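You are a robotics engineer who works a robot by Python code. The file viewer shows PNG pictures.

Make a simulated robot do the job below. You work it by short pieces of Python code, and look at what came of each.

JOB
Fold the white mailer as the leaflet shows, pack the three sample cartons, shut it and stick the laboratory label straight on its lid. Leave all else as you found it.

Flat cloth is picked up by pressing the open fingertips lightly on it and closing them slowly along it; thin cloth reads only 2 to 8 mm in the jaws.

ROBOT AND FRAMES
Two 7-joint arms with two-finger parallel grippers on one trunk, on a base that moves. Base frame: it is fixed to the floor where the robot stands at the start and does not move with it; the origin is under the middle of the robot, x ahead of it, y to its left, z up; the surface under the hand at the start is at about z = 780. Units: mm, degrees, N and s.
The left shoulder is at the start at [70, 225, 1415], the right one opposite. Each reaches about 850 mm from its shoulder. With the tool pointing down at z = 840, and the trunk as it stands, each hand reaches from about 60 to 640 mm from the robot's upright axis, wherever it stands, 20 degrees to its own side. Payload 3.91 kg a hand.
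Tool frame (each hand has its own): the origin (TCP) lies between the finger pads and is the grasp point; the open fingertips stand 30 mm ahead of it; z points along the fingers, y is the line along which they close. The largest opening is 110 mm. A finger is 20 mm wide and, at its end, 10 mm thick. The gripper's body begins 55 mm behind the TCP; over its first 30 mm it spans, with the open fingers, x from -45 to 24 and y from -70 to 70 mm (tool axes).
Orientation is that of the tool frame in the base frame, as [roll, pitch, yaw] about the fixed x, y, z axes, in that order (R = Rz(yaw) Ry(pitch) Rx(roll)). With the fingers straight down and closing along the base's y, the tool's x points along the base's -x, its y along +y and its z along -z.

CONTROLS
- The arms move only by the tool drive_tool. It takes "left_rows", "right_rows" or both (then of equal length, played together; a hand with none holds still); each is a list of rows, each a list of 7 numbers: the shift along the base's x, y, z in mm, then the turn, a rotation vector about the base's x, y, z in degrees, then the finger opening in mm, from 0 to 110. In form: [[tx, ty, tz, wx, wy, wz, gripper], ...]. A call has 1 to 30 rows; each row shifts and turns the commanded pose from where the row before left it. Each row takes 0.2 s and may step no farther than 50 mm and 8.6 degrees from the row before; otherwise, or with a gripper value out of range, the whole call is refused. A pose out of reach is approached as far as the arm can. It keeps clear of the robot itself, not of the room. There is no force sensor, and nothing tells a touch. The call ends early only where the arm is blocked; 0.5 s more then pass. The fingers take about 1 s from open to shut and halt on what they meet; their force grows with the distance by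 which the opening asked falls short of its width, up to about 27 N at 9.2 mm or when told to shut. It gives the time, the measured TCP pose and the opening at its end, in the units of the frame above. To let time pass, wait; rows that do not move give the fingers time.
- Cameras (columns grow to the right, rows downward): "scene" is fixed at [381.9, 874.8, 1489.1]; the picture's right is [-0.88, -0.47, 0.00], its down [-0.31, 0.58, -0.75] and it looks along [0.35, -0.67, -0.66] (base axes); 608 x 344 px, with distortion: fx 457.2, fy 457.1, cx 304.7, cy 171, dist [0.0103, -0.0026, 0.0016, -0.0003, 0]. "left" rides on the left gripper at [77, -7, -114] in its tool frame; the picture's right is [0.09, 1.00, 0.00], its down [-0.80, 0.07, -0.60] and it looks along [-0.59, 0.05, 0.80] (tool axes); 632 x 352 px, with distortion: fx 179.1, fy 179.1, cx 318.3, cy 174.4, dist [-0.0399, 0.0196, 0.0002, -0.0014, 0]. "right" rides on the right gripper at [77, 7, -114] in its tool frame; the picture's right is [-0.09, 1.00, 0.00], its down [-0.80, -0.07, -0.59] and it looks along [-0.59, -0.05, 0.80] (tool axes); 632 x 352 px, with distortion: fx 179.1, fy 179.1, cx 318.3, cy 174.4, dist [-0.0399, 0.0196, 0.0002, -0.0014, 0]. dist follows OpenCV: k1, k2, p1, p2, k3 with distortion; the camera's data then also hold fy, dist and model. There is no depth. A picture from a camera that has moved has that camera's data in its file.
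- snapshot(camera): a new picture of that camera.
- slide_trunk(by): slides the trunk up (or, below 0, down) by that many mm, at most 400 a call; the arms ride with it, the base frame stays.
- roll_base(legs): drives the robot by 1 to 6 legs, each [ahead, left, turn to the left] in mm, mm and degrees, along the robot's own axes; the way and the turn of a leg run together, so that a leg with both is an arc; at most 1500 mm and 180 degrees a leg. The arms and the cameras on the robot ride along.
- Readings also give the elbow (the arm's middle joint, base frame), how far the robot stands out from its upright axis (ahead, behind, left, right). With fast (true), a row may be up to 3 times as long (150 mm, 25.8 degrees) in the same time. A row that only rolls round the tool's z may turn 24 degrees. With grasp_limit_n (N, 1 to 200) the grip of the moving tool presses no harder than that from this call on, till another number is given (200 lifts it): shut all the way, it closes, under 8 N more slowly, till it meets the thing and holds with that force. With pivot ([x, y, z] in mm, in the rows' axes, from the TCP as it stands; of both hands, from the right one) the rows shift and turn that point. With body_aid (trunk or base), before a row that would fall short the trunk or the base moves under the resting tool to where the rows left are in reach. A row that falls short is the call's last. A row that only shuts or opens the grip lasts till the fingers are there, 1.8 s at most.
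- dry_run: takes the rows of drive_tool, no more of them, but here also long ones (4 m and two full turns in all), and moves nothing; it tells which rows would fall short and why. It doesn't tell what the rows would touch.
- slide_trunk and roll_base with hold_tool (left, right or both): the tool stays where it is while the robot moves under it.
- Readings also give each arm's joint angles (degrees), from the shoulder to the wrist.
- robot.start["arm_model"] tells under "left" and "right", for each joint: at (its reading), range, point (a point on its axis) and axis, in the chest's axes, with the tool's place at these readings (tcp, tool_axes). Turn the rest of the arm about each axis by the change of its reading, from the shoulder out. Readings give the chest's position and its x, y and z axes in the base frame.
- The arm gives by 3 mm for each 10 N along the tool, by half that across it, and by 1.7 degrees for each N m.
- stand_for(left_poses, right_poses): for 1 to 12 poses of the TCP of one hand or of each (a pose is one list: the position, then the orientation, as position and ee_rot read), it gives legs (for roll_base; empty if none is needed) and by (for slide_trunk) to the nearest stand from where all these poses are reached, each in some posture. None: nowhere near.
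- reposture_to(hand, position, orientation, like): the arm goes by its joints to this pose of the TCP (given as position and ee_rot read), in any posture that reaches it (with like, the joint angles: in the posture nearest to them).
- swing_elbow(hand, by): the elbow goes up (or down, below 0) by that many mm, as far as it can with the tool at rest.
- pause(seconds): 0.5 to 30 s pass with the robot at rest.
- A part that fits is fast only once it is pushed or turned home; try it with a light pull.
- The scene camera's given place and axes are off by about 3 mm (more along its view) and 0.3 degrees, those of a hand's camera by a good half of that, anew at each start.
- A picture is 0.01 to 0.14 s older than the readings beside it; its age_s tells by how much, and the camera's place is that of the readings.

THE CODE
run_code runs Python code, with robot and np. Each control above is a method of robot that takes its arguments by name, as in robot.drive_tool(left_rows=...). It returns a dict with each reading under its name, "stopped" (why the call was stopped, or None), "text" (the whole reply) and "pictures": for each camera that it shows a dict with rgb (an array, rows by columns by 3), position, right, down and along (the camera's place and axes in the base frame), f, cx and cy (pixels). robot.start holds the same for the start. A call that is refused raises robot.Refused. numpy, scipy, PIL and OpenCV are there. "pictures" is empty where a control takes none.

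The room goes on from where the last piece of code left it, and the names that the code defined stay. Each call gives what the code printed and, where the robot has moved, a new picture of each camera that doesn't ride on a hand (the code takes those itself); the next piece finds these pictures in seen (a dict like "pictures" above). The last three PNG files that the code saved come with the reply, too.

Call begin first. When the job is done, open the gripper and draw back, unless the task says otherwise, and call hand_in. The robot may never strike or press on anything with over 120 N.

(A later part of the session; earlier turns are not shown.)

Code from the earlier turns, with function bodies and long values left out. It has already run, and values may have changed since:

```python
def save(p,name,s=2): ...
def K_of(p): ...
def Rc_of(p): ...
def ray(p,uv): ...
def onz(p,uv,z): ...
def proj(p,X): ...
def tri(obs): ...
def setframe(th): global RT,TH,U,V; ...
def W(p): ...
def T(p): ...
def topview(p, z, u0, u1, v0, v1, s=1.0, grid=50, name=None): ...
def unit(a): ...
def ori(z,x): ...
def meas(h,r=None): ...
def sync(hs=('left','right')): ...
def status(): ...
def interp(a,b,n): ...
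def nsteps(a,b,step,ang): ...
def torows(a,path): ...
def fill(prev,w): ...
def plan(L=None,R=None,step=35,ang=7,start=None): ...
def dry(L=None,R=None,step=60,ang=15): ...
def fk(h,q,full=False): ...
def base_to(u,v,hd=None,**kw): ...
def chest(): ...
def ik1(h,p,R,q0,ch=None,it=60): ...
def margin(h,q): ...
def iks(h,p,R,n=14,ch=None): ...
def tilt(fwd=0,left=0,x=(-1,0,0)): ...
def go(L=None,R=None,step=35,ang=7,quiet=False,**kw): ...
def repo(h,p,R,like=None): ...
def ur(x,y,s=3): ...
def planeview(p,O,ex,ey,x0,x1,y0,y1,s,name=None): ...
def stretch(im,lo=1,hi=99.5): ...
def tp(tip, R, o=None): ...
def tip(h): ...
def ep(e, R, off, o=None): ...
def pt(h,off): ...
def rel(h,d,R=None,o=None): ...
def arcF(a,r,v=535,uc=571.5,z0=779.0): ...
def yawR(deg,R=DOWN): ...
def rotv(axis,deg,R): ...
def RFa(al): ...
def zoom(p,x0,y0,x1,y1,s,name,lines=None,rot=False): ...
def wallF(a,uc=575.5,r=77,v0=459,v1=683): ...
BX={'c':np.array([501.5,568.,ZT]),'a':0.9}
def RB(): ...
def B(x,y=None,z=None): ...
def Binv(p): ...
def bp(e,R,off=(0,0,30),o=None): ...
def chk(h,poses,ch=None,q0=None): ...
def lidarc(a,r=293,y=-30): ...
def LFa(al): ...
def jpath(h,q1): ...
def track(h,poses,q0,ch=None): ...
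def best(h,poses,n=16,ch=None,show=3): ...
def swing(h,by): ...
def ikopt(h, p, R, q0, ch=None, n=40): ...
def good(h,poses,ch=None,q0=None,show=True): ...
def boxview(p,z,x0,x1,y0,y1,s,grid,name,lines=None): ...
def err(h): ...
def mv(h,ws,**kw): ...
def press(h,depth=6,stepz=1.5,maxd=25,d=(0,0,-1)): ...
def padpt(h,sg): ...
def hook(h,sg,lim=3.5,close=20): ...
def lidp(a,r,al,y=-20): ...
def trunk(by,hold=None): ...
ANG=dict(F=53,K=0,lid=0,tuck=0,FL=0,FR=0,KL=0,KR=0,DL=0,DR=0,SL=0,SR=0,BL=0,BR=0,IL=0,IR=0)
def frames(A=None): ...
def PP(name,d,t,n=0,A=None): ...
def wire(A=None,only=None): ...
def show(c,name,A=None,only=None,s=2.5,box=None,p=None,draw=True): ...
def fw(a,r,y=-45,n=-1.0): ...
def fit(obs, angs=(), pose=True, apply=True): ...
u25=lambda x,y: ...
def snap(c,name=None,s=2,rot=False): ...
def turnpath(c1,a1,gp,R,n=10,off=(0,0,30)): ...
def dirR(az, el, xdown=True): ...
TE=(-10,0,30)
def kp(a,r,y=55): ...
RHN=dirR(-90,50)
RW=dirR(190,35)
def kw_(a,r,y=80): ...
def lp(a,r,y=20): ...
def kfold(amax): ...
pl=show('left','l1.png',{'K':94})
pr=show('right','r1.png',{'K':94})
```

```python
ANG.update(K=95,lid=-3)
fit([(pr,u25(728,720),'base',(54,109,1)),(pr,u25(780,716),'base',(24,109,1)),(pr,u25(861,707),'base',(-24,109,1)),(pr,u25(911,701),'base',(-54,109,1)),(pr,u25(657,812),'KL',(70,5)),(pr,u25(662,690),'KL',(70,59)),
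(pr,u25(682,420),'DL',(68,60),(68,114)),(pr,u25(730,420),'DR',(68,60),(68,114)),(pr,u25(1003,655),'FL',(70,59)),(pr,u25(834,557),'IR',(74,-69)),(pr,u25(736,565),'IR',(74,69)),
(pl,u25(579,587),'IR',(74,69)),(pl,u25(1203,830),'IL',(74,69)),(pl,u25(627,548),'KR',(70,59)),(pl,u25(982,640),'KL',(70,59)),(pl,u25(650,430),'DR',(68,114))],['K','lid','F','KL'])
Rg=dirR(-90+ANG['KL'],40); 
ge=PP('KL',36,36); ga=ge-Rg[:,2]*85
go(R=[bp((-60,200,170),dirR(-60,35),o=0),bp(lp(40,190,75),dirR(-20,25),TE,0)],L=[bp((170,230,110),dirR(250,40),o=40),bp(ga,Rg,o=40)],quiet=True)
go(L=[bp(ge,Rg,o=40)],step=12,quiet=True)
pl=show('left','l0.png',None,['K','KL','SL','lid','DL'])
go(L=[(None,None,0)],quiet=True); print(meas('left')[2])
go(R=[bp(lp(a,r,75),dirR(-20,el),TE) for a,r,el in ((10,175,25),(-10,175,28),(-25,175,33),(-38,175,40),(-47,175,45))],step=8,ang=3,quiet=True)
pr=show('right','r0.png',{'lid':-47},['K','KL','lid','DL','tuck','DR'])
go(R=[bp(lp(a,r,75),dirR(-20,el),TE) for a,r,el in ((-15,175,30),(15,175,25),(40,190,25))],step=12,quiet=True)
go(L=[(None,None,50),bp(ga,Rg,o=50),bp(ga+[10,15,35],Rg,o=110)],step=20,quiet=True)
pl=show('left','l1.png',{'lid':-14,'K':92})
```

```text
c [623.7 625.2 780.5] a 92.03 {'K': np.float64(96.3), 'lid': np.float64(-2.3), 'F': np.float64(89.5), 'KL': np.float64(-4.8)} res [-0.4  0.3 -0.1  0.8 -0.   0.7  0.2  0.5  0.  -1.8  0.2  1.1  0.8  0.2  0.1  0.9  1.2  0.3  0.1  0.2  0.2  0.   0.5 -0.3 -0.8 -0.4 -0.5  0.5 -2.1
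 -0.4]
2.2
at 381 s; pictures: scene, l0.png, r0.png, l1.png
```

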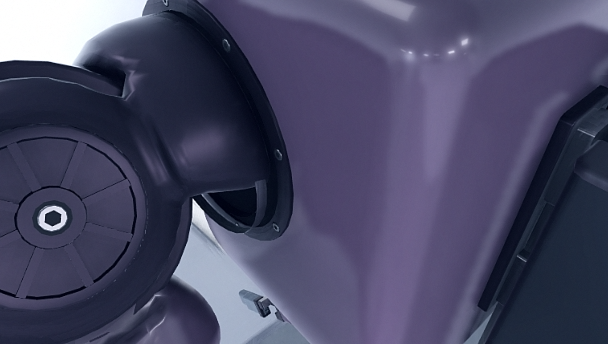

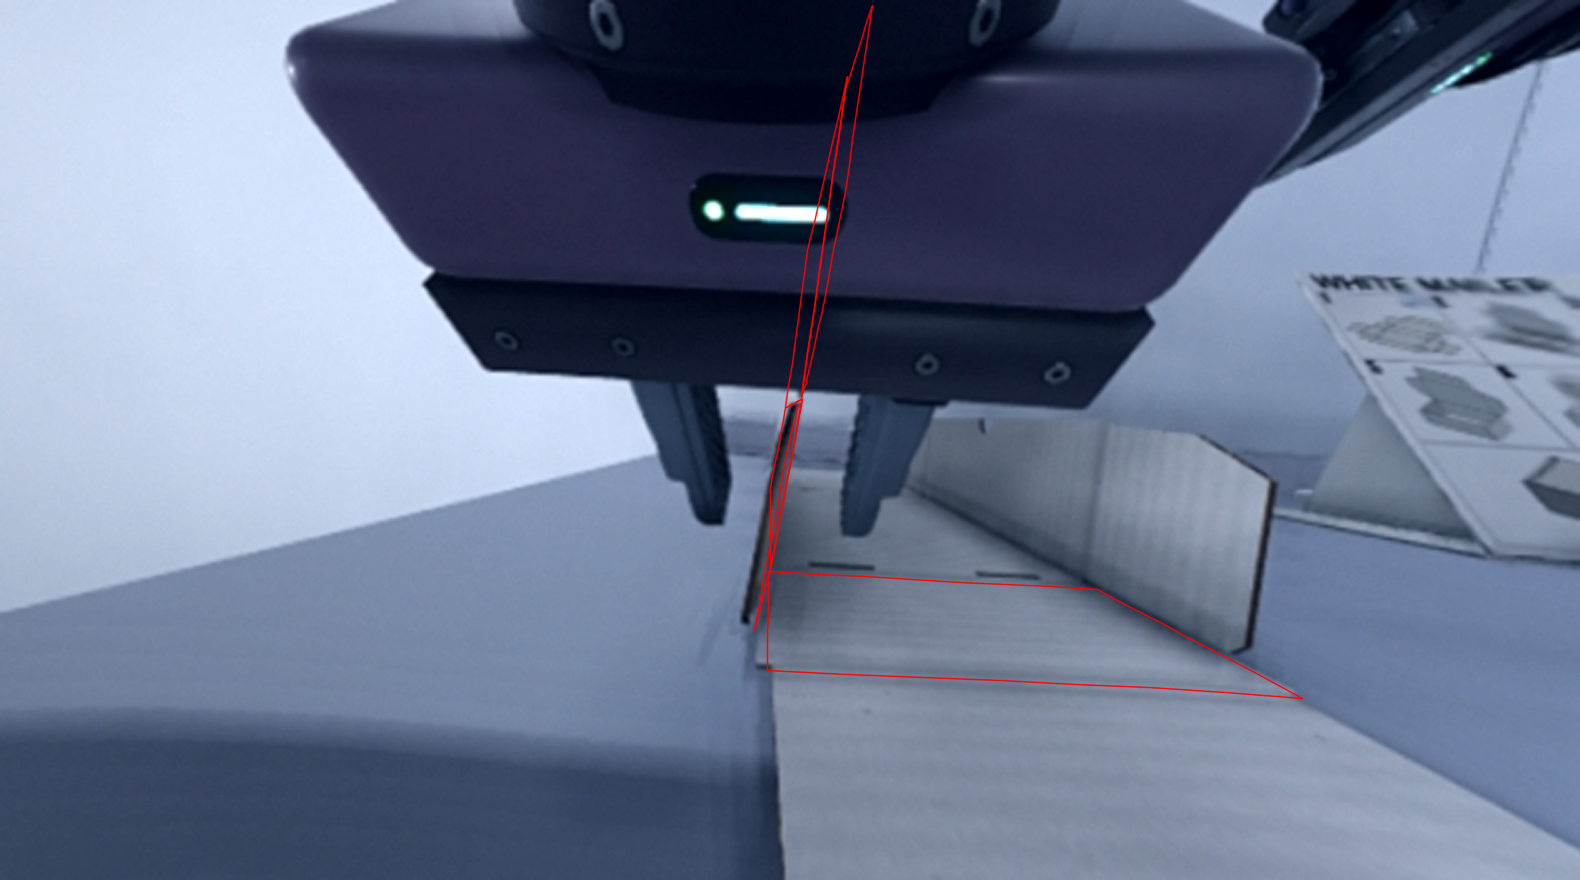

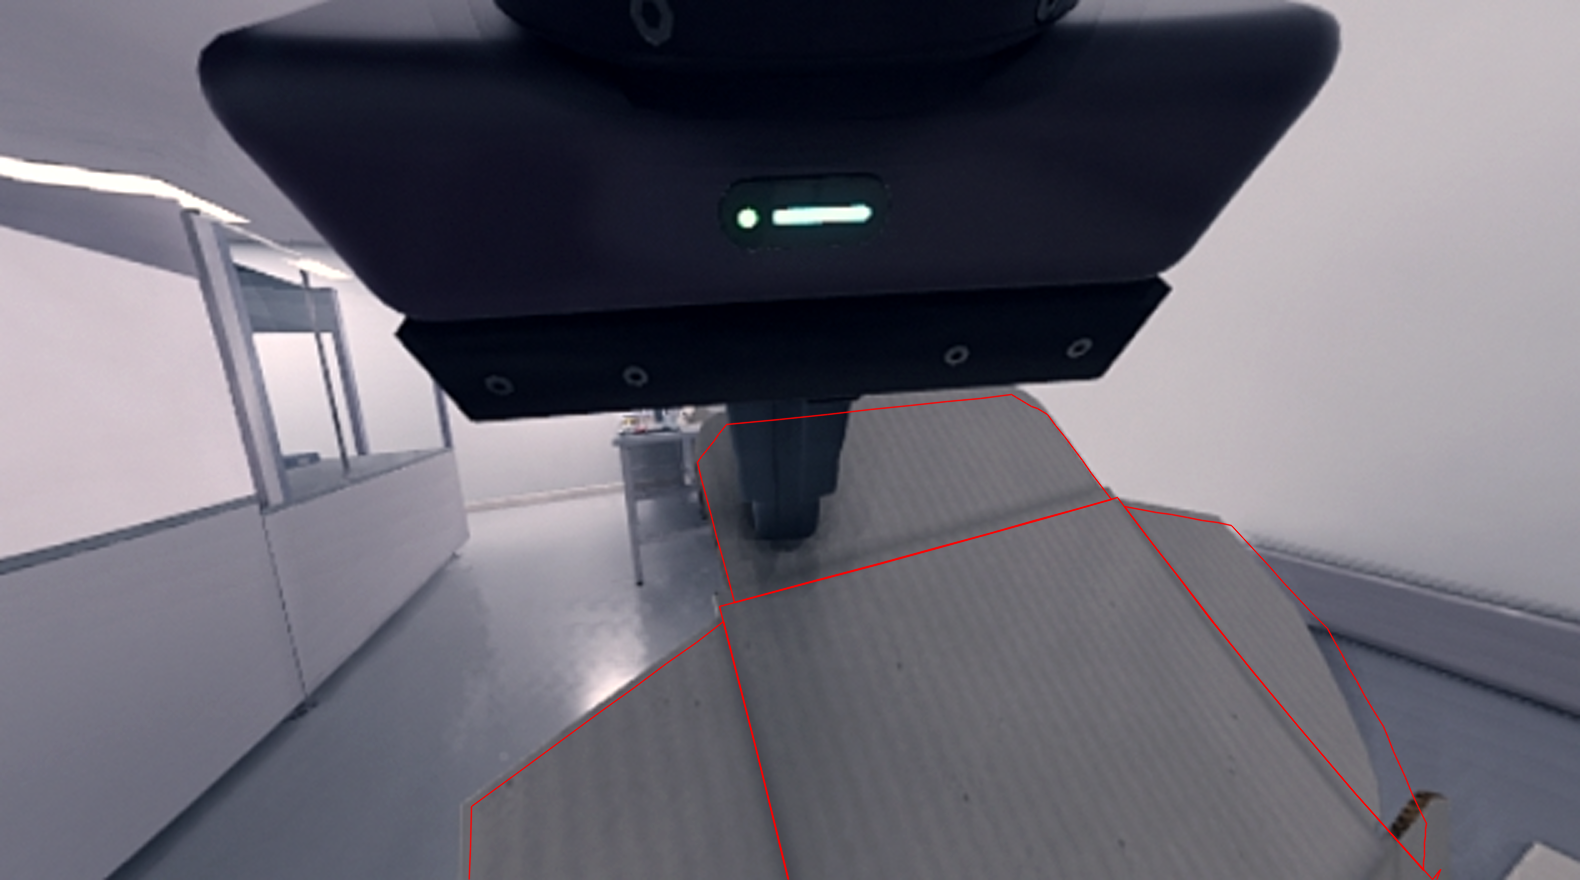

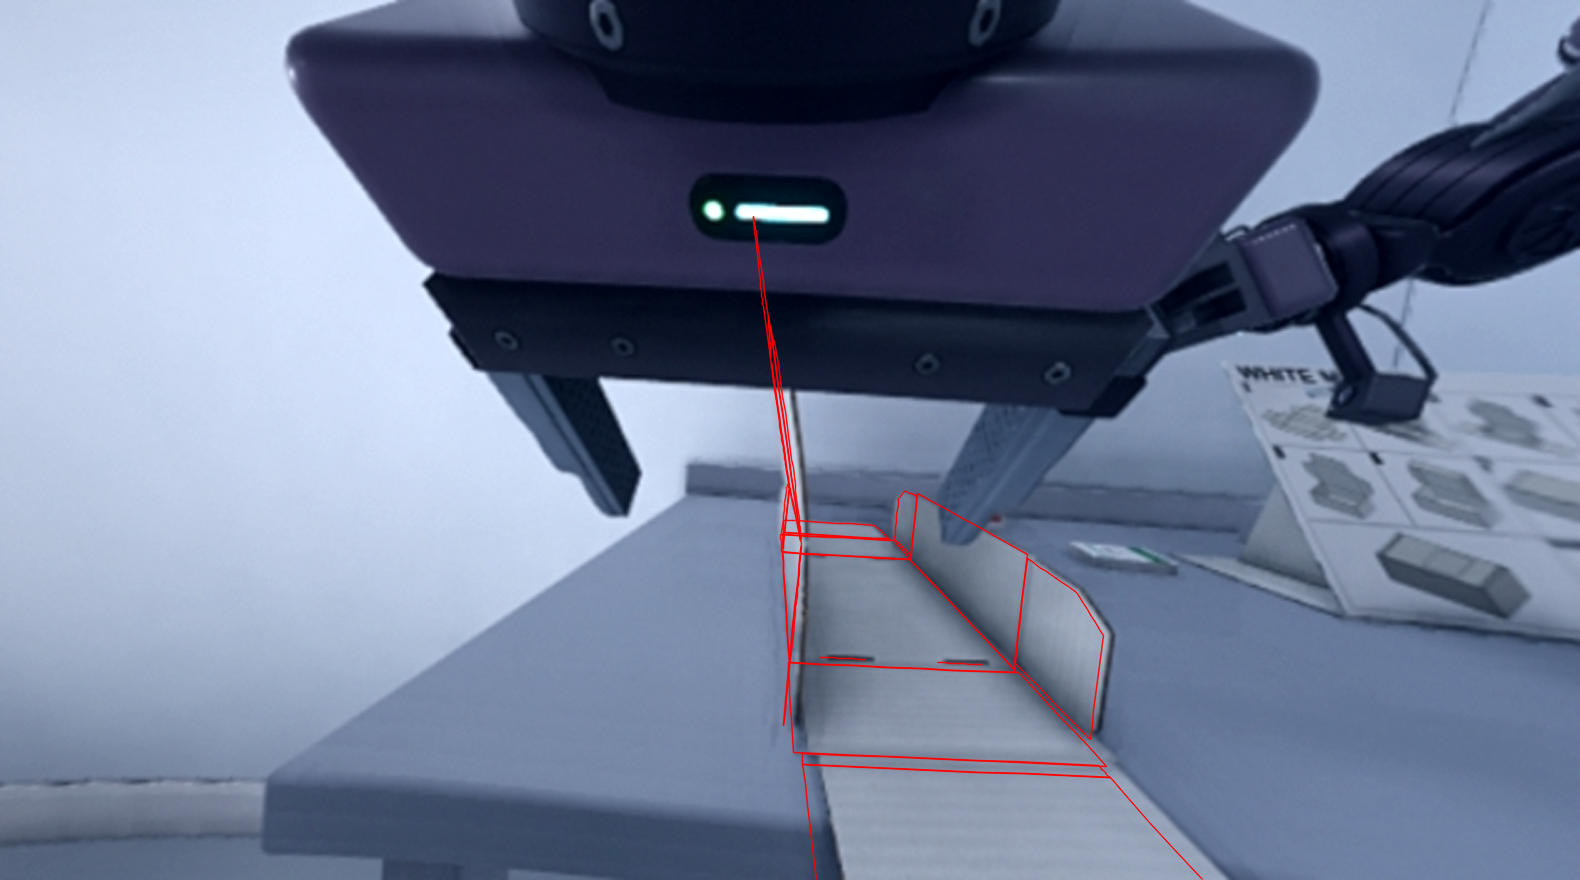

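```python
ANG.update(K=91.5,lid=-11,KL=-2)
fit([(pl,u25(826,657),'base',(54,109,1)),(pl,u25(873,659),'base',(24,109,1)),(pl,u25(943,661),'base',(-24,109,1)),(pl,u25(988,663),'base',(-54,109,1)),(pl,u25(798,722),'KL',(70,5)),(pl,u25(806,600),'KL',(70,59)),
(pl,u25(793,395),'DL',(68,60),(68,114)),(pl,u25(1112,634),'FL',(70,59)),(pl,u25(875,526),'IR',(74,-69)),(pl,u25(1226,878),'IL',(0,-71),(74,-69))],['K','lid','KL'])
CORN=np.array([(a,b,30) for a in (-10,10) for b in (-10,10)],float)
def pushpose(panel,d,t,A,R,side=-1,o=0,gap=0):
    O,D,Tt,N=frames(A)[panel]; n=-side*N   # push direction
    c=CORN@R.T; k=c@n; top=c[k>k.max()-1.0].mean(0)
    e=O+D*d+Tt*t-n*(1.5+gap)
    return (B(e-top),RB()@R,o)
RPIN=ori((0.3,-0.05,-0.95),(-1,0,0))
RE=dirR(-90,40)
def earpath(name,angs,R,r=52,t=42): return [pushpose(name,r,t,{name:a},R) for a in angs]
wp=[bp((-30,-70,130),RPIN,o=0),bp((0,-75,12),RPIN,o=0)]
dry(R=wp); 
go(R=wp[:1],L=[bp((105,225,100),RE,o=0)])
go(R=wp[1:],L=[pushpose('KL',52,42,{'KL':-4},RE,gap=10)],step=20,quiet=True)
press('right',7)
pl=show('left','l1.png');pr=show('right','r1.png')
```

```text
c [628.4 619.1 780.5] a 92.3 {'K': np.float64(91.9), 'lid': np.float64(-14.8), 'KL': np.float64(-5.5)} res [-1.2  1.3 -0.4  1.3 -0.7  0.9 -0.2  1.   1.   0.7 -0.2 -6.7 -0.   0.9  1.1 -0.8  0.7 -1.1]
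every row is in reach
left p [376.4 713.7 898.4] err [ 0.  -0.3 -1.4] rot [-0.1  0.2 -0. ] z [0.76, 0.03, -0.65] x [-0.64, -0.03, -0.76] o 0.2 
   q [-30.9, 7.1, -67.3, 103.0, 70.3, -13.9, -3.9] elb [  61.8  969.6 1102.9]
right p [699.5 584.  941.2] err [1.1 1.1 2.1] rot [ 0.4 -0.  -0.3] z [0.04, 0.31, -0.95] x [0.05, -0.95, -0.31] o 0.0 
   q [60.5, 32.0, -71.0, 66.8, -70.9, -8.6, 23.3] elb [ 442.8  356.9 1237.1]
t 382.7 stopped None chest [ 142.9  723.5 1362.2]
press right moved 16.5 lag 7.4 tip [ -1.7 -75.4   5.1]
at 390 s; pictures: scene, l1.png, r1.png
```

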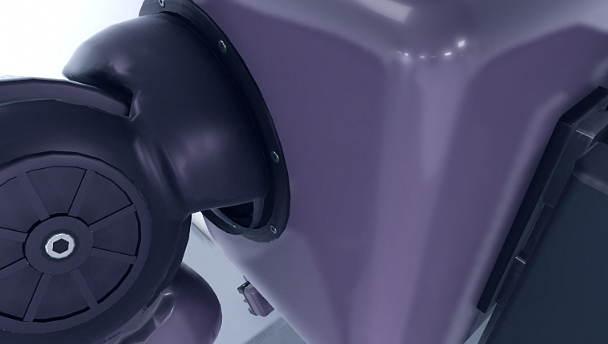

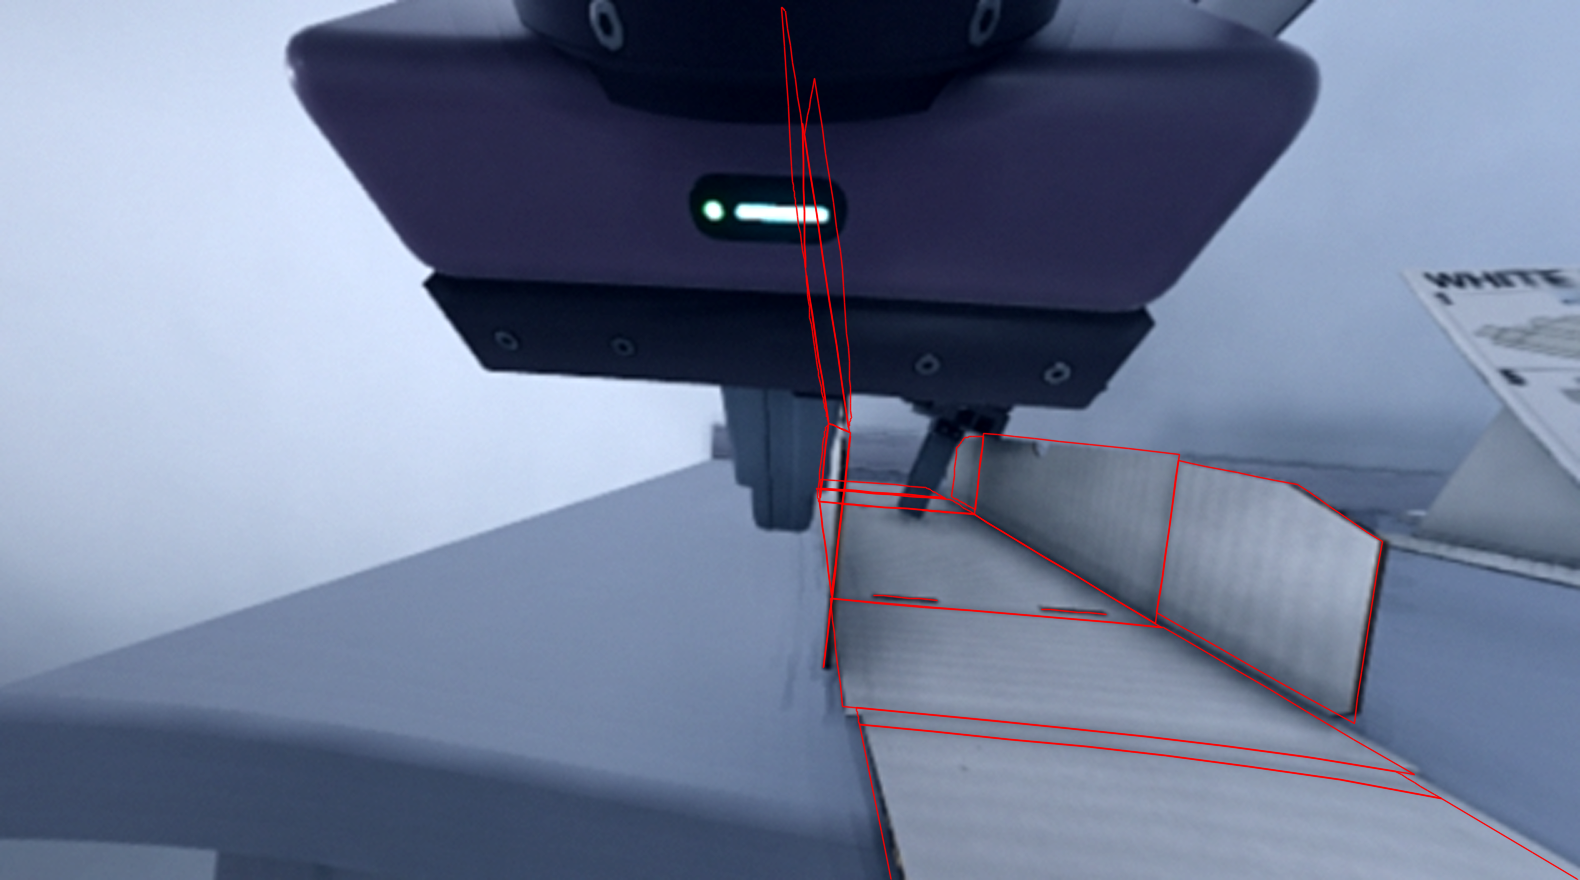

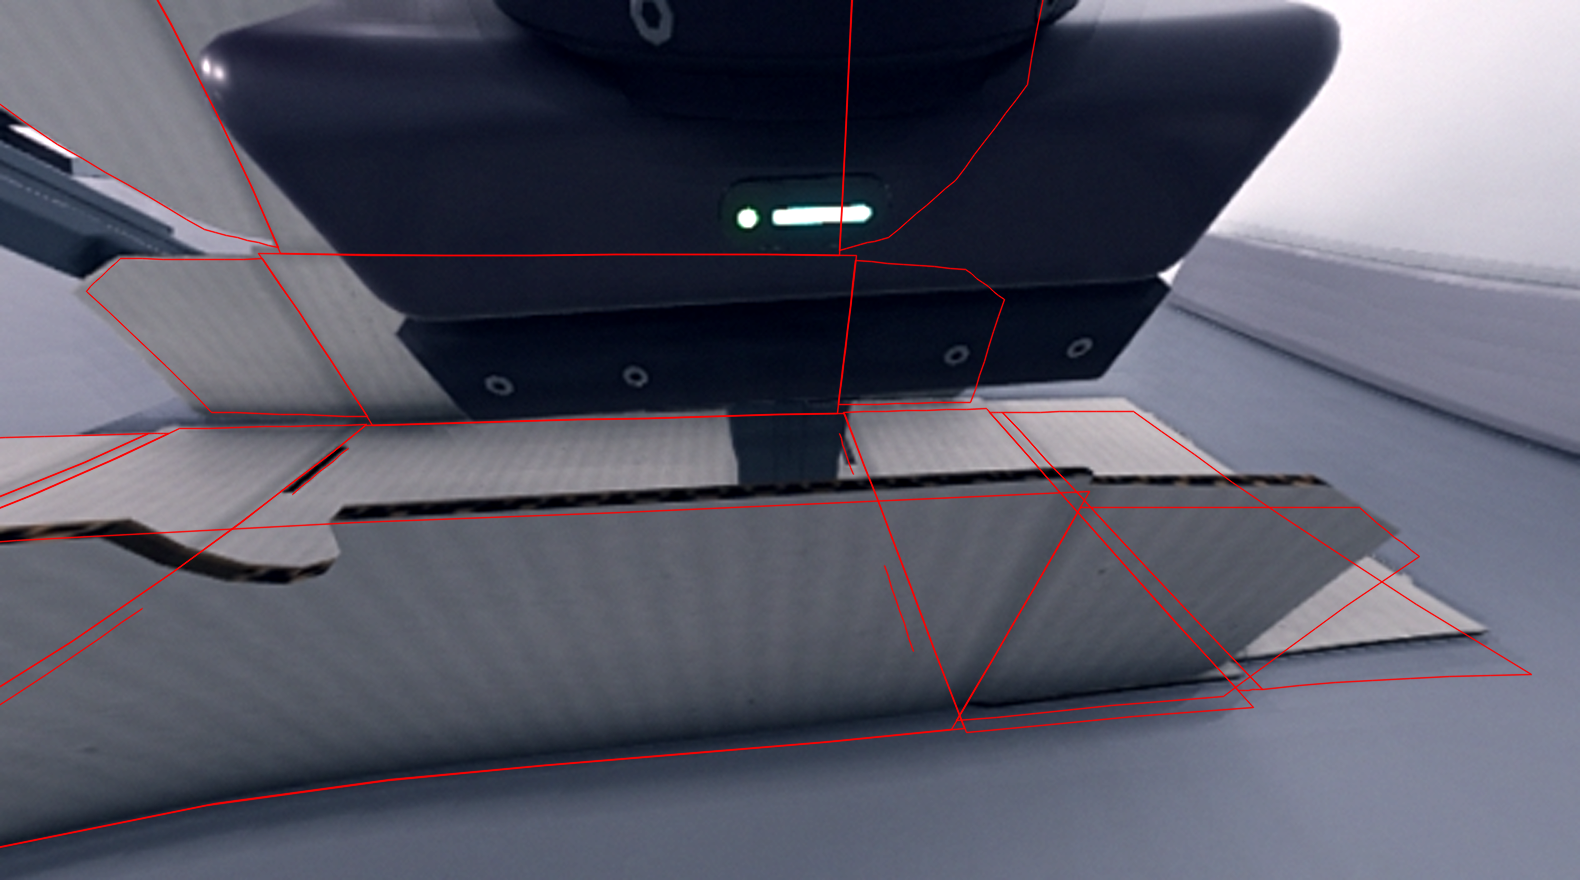

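```python
fit([(pl,u25(874,596),'base',(54,109,1)),(pl,u25(937,600),'base',(24,109,1)),(pl,u25(1041,609),'base',(-24,109,1)),(pl,u25(1106,613),'base',(-54,109,1)),(pl,u25(1384,543),'FL',(70,59)),
(pr,u25(345,448),'base',(54,109,1)),(pr,u25(285,490),'base',(24,109,1)),(pr,u25(1127,399),'IR',(74,69)),(pr,u25(1488,628),'IR',(74,-69)),(pr,u25(1090,470),'F',(78,-112)),(pr,u25(255,248),'K',(77,112))],['F'])
go(L=earpath('KL',(-4,10,25,40,55,70,85,100,113,125),RE),step=6,quiet=True)
pl=show('left','l0.png',{'KL':125},['base','KL','K'])
go(L=earpath('KL',(105,85,70),RE)+[bp((20,190,90),RE)],step=10,quiet=True)
pl=show('left','l1.png',{'KL':90},['base','KL','K','FL']);pr=show('right','r1.png',{'KL':90},['base','KL','K','FL'])
```

```text
c [629.4 621.  780.5] a 93.8 {'F': np.float64(88.9)} res [-0.6  0.4 -0.9  0.1  0.1  0.7  0.6  0.5  1.3  1.4 -0.3 -0.4 -2.3 -2.1  3.1 -1.3  2.3 -4.1  0.  -1.   0.9 -2.1]
STOPPED None
["left hand out of reach, approached as far as the arm can: row 27 (row 27: the arm would meet the robot's body; short by 4.0 mm and 0.0 degrees)"]
left p [488.1 626.4 834.1] err [-22.7  -3.4   0.5] rot [-0.1  0.6  0. ] z [0.76, 0.05, -0.65] x [-0.65, -0.04, -0.76] o 0.2 
   q [5.6, -6.5, -85.7, 64.6, 71.6, -42.6, 25.7] elb [ 238.3  899.5 1067.1]
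right p [709.6 610.4 816.1] err [ 7.4 -2.6 11.5] rot [ 0.5 -1.3 -0.5] z [0.06, 0.31, -0.95] x [0.05, -0.95, -0.31] o 0.0 
   q [54.8, 15.4, -77.6, 37.4, -55.3, -4.1, 9.0] elb [ 453.7  440.3 1195.2]
t 396.6 stopped None chest [ 140.1  725.6 1360.5]
Traceback (most recent call last):
  File "code74", line 4, in <module>
    go(L=earpath('KL',(-4,10,25,40,55,70,85,100,113,125),RE),step=6,quiet=True)
    ~~^^^^^^^^^^^^^^^^^^^^^^^^^^^^^^^^^^^^^^^^^^^^^^^^^^^^^^^^^^^^^^^^^^^^^^^^^
  File "code6", line 38, in go
    print('STOPPED',r['stopped']); print([l for l in r['text'].split('\n') if 'reach' in l or 'short' in l or 'block' in l]); status(); sync(list(paths)); raise RuntimeError('stopped')
                                                                                                                                                           ^^^^^^^^^^^^^^^^^^^^^^^^^^^^^
RuntimeError: stopped
at 397 s; pictures: scene
```

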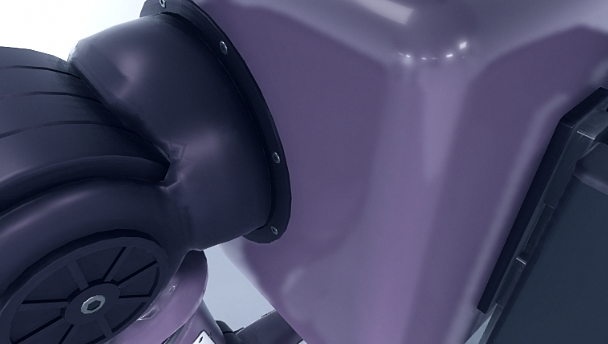

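```python
RE2=dirR(-115,42)
pl=show('left','l0.png',{'KL':95},['base','KL','K'])
w=earpath('KL',(90,100,113,125),RE2)
dry(L=w)
go(L=w,step=6,ang=4,quiet=True)
pl=show('left','l0.png',{'KL':125},['base','KL','K'])
go(L=earpath('KL',(105,85,70),RE2)+[bp((30,190,100),RE2)],step=10,quiet=True)
pl=show('left','l1.png',{'KL':90},['base','KL','K','FL']);pr=show('right','r1.png',{'KL':90},['base','KL','K','FL'])
```

```text
every row is in reach
at 403 s; pictures: scene, l0.png, l1.png, r1.png
```

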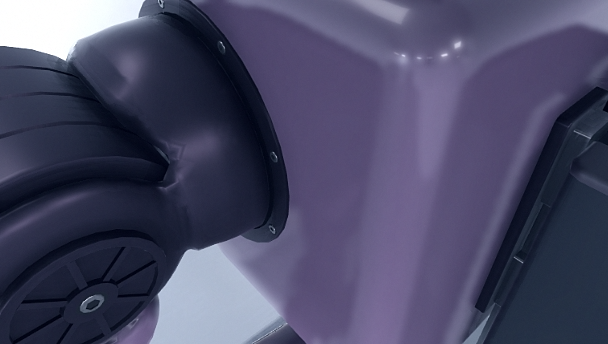

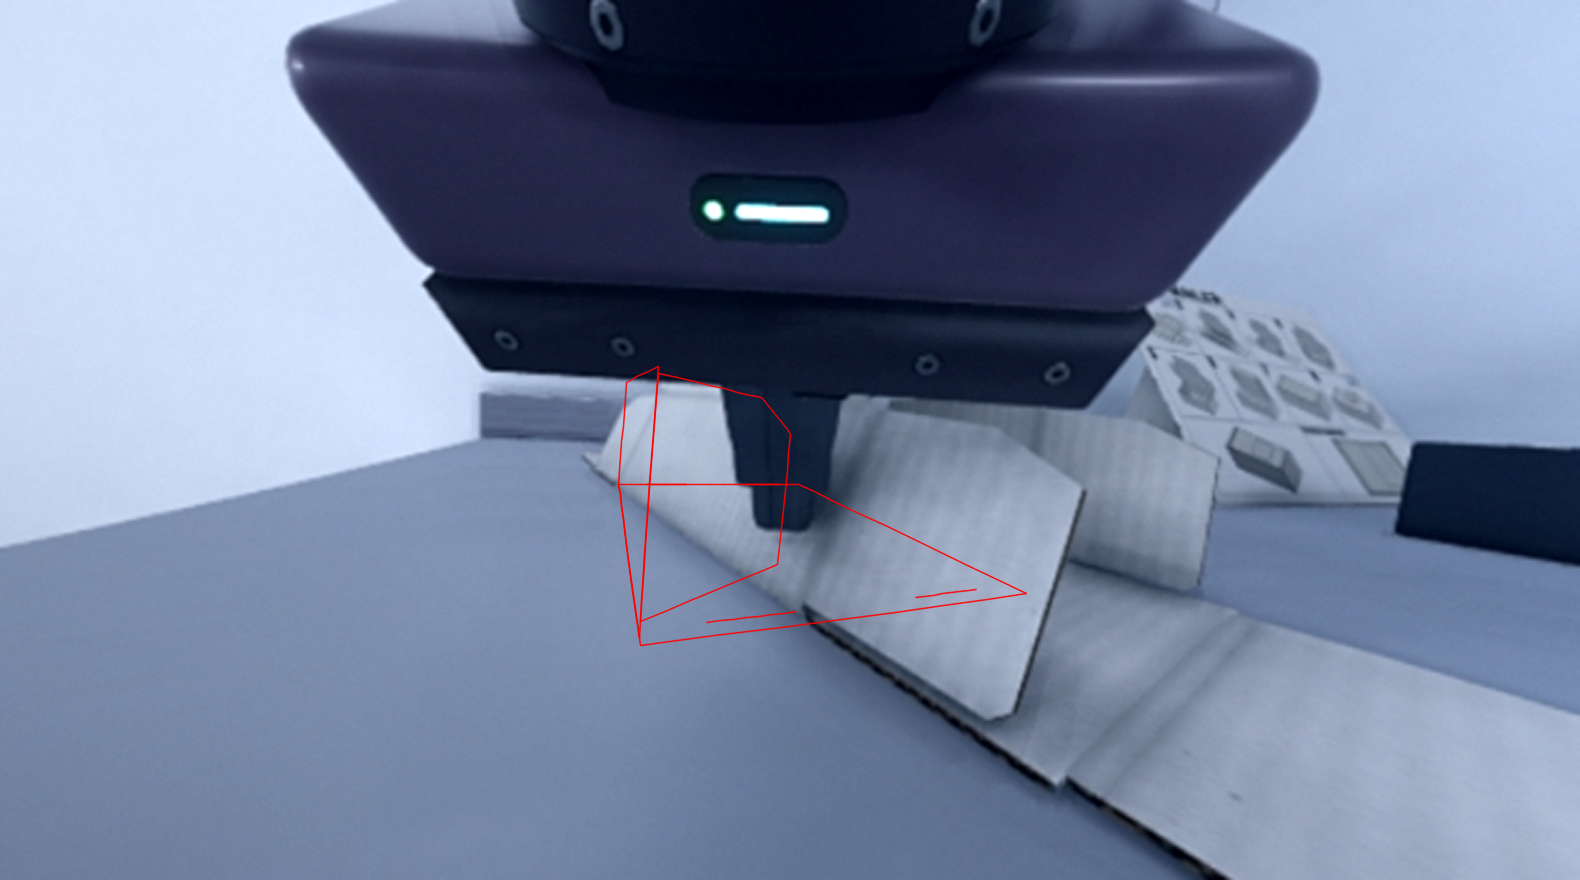

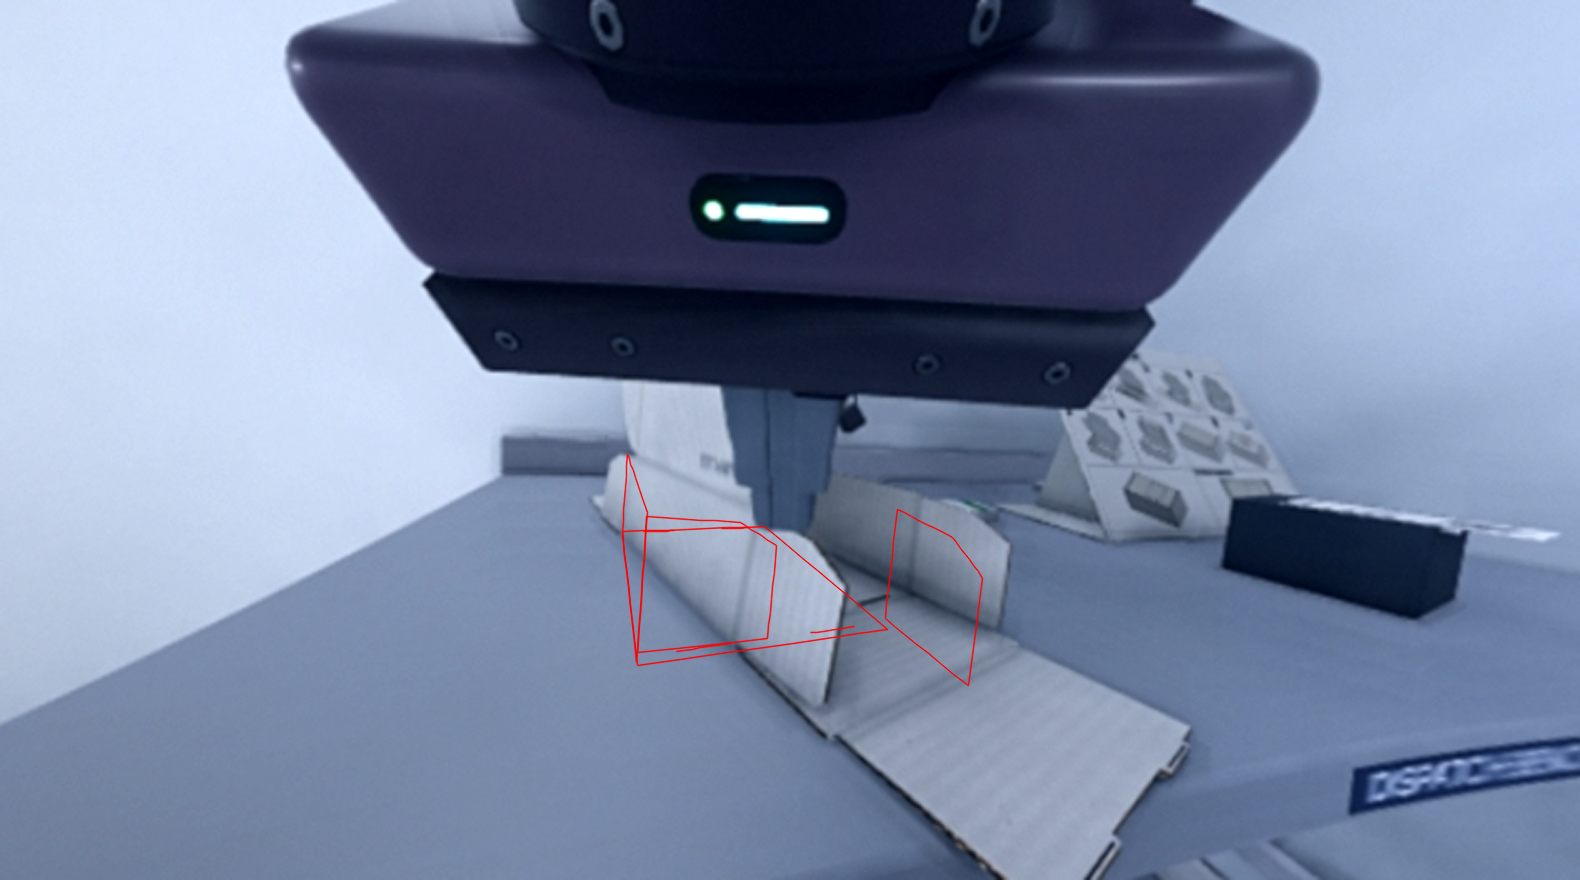

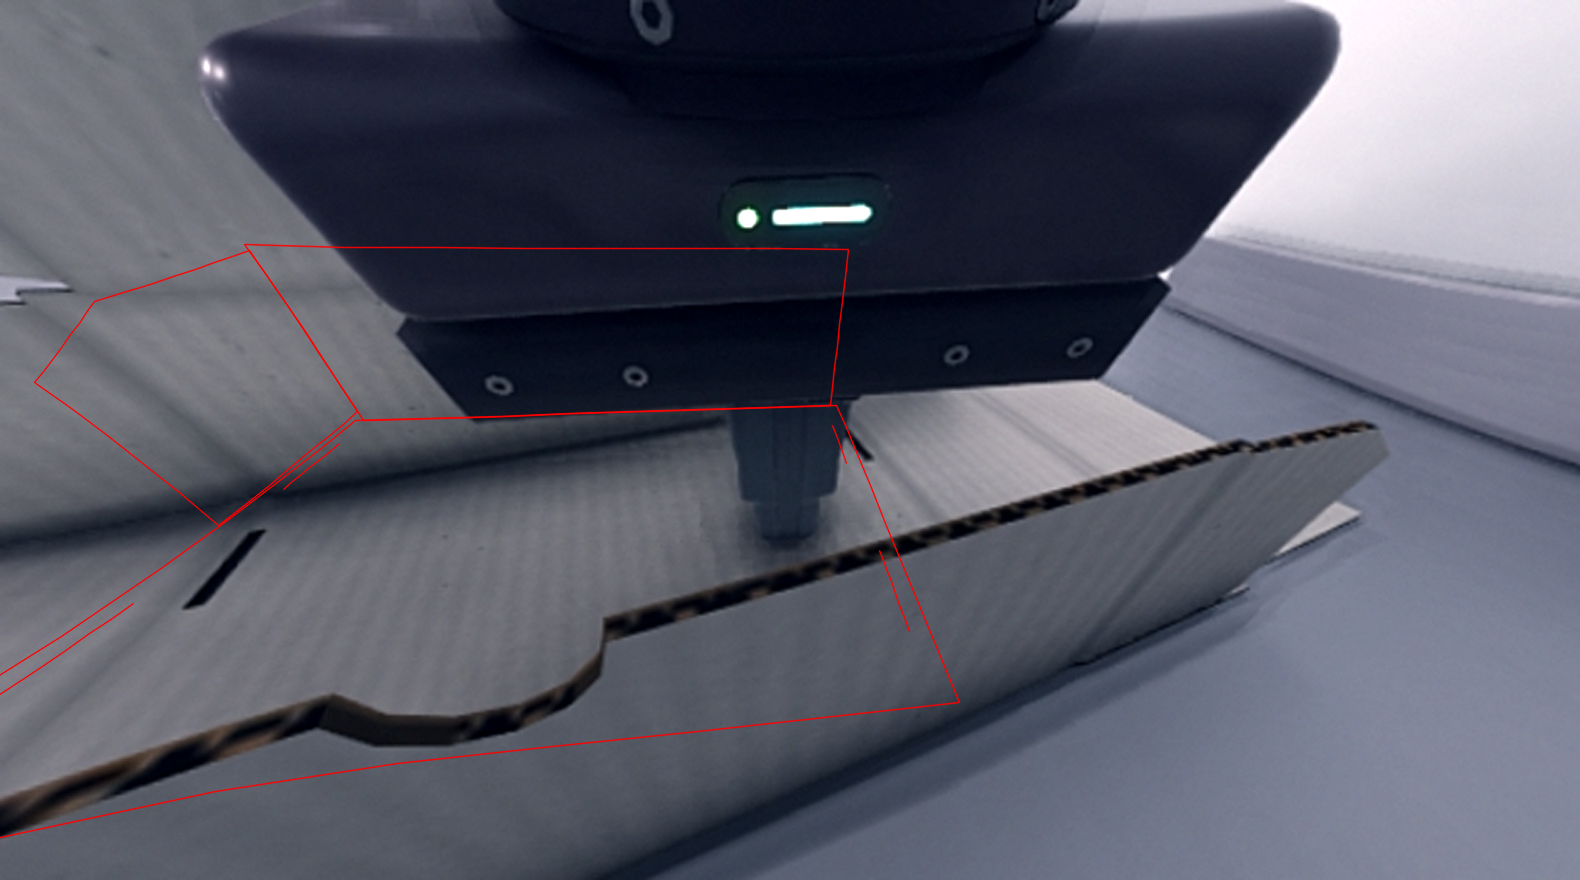

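```python
go(R=[rel('right',(0,-3,20)),rel('right',(-20,-40,130),None,110)],L=[bp((20,215,150),dirR(-105,42),o=110)],step=20,quiet=True)
pc=BX['c']+RB()@np.array([0,-75,0]); BX['a']+=17; BX['c']=pc-RB()@np.array([0,-75,0])
pl=show('left','l1.png');pr=show('right','r1.png')
```

```text
at 406 s; pictures: scene, l1.png, r1.png
```

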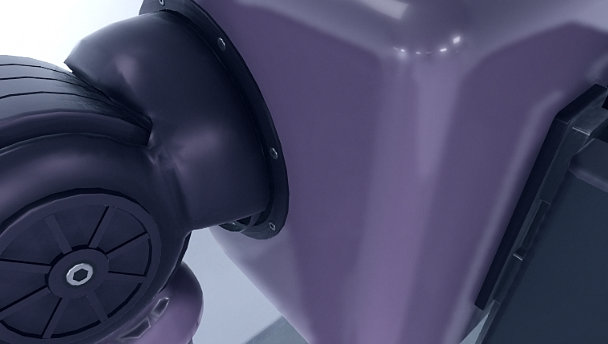

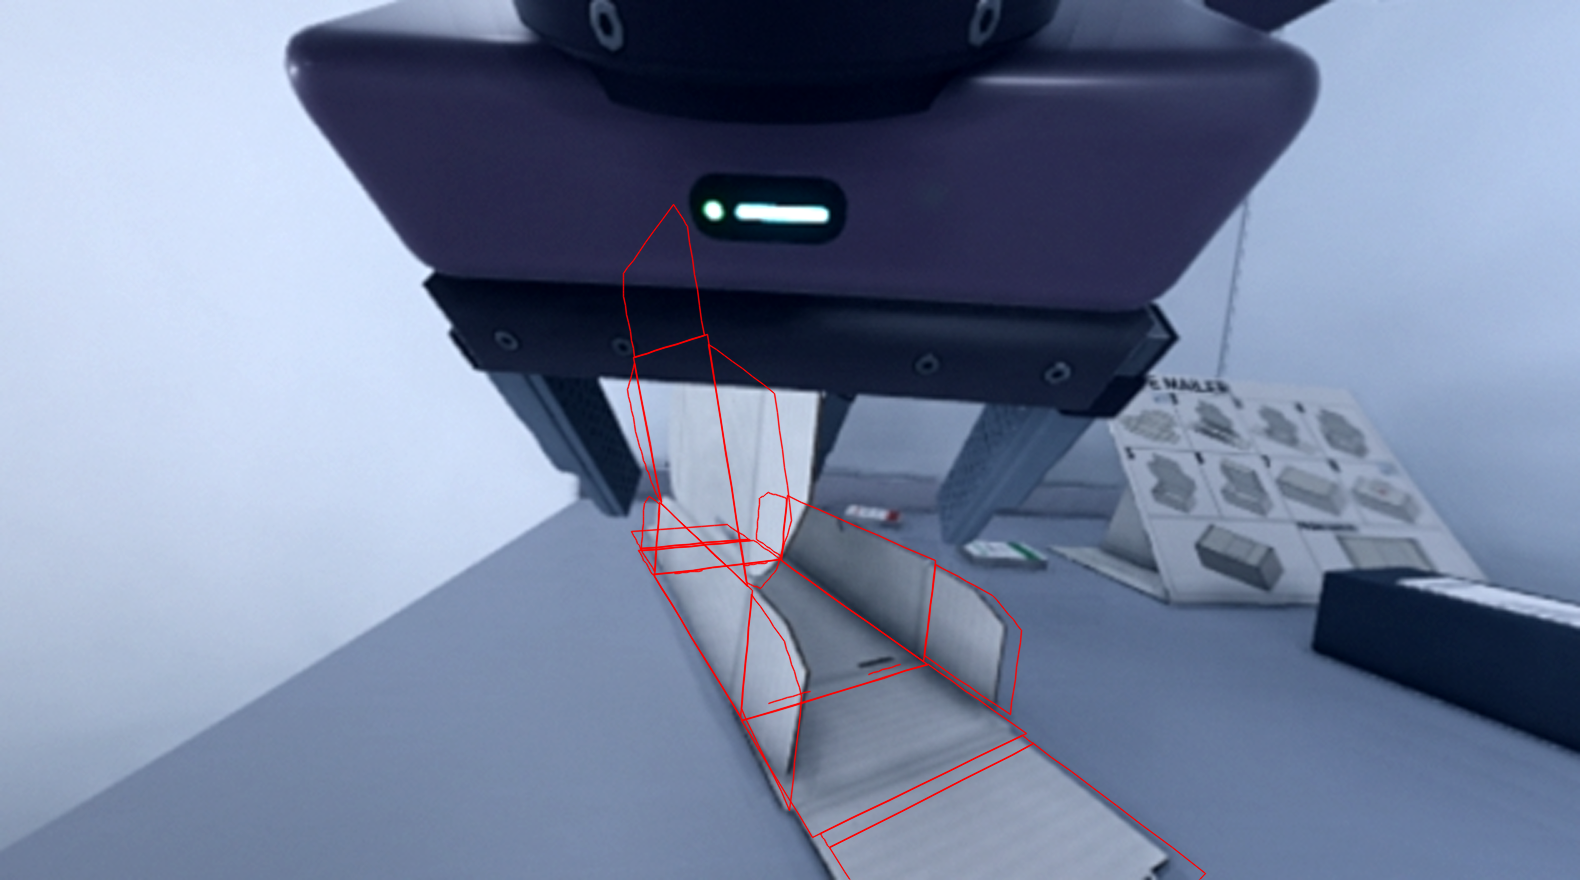

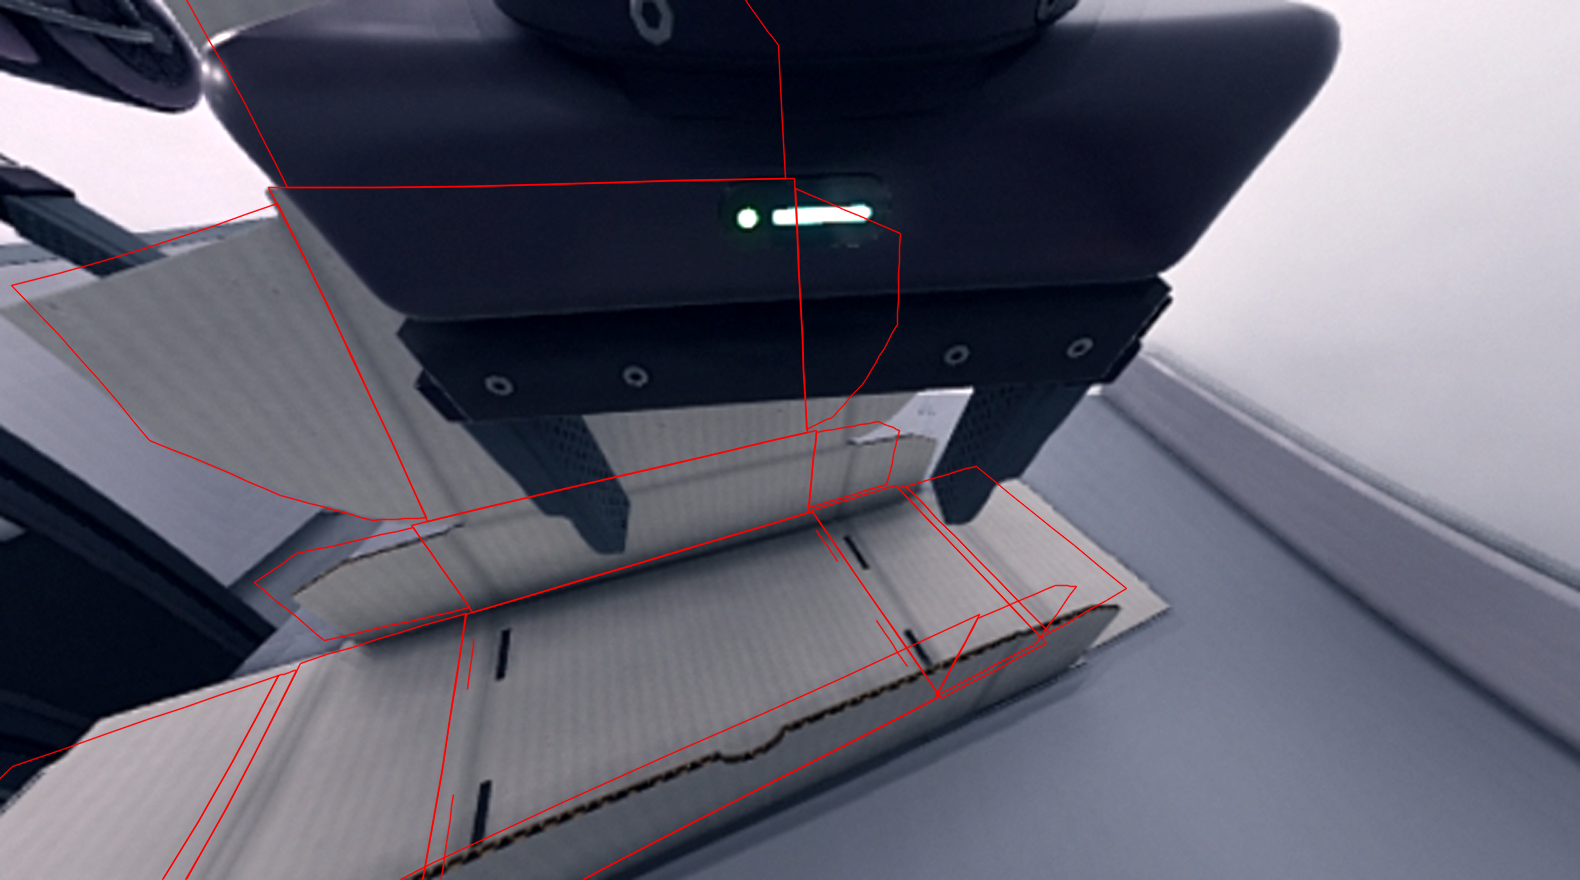

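```python
fit([(pr,u25(506,629),'base',(54,109,1)),(pr,u25(501,680),'base',(24,109,1)),(pr,u25(487,781),'base',(-24,109,1)),(pr,u25(848,536),'base',(54,-109,1)),(pr,u25(866,569),'base',(24,-109,1)),(pr,u25(908,630),'base',(-24,-109,1)),
(pr,u25(1169,606),'IR',(74,-69)),(pr,u25(1021,480),'IR',(74,69)),(pr,u25(292,598),'KL',(70,59)),(pr,u25(1120,609),'FR',(70,59)),(pr,u25(935,441),'KR',(70,59)),(pr,u25(462,524),'K',(77,110)),(pr,u25(750,748),'F',(78,-50),(78,50)),
(pl,u25(859,665),'base',(-24,109,1)),(pl,u25(892,658),'base',(-54,109,1)),(pl,u25(807,673),'KL',(70,59)),(pl,u25(1005,625),'FL',(70,59)),(pl,u25(820,395),'DL',(68,60),(68,114)),(pl,u25(672,410),'DR',(68,60),(68,114))],['K','lid','F','KL'])
show('left','l1.png',p=pl);show('right','r1.png',p=pr);
```

```text
c [649.7 597.8 780.5] a 107.52 {'K': np.float64(96.0), 'lid': np.float64(-3.2), 'F': np.float64(88.1), 'KL': np.float64(6.1)} res [-0.5  0.1  0.1  0.7  0.1 -0.3  0.7 -0.2 -0.3  0.1  0.5 -0.5 -0.9 -2.1  4.2  1.5 -0.3  0.8 -1.2  0.  -1.2  0.   2.4  0.5 -0.5  0.7  0.6  0.6  0.9
 -0.7  1.9  0.6  0.7 -0.2  0.7]
at 406 s; pictures: l1.png, r1.png
```

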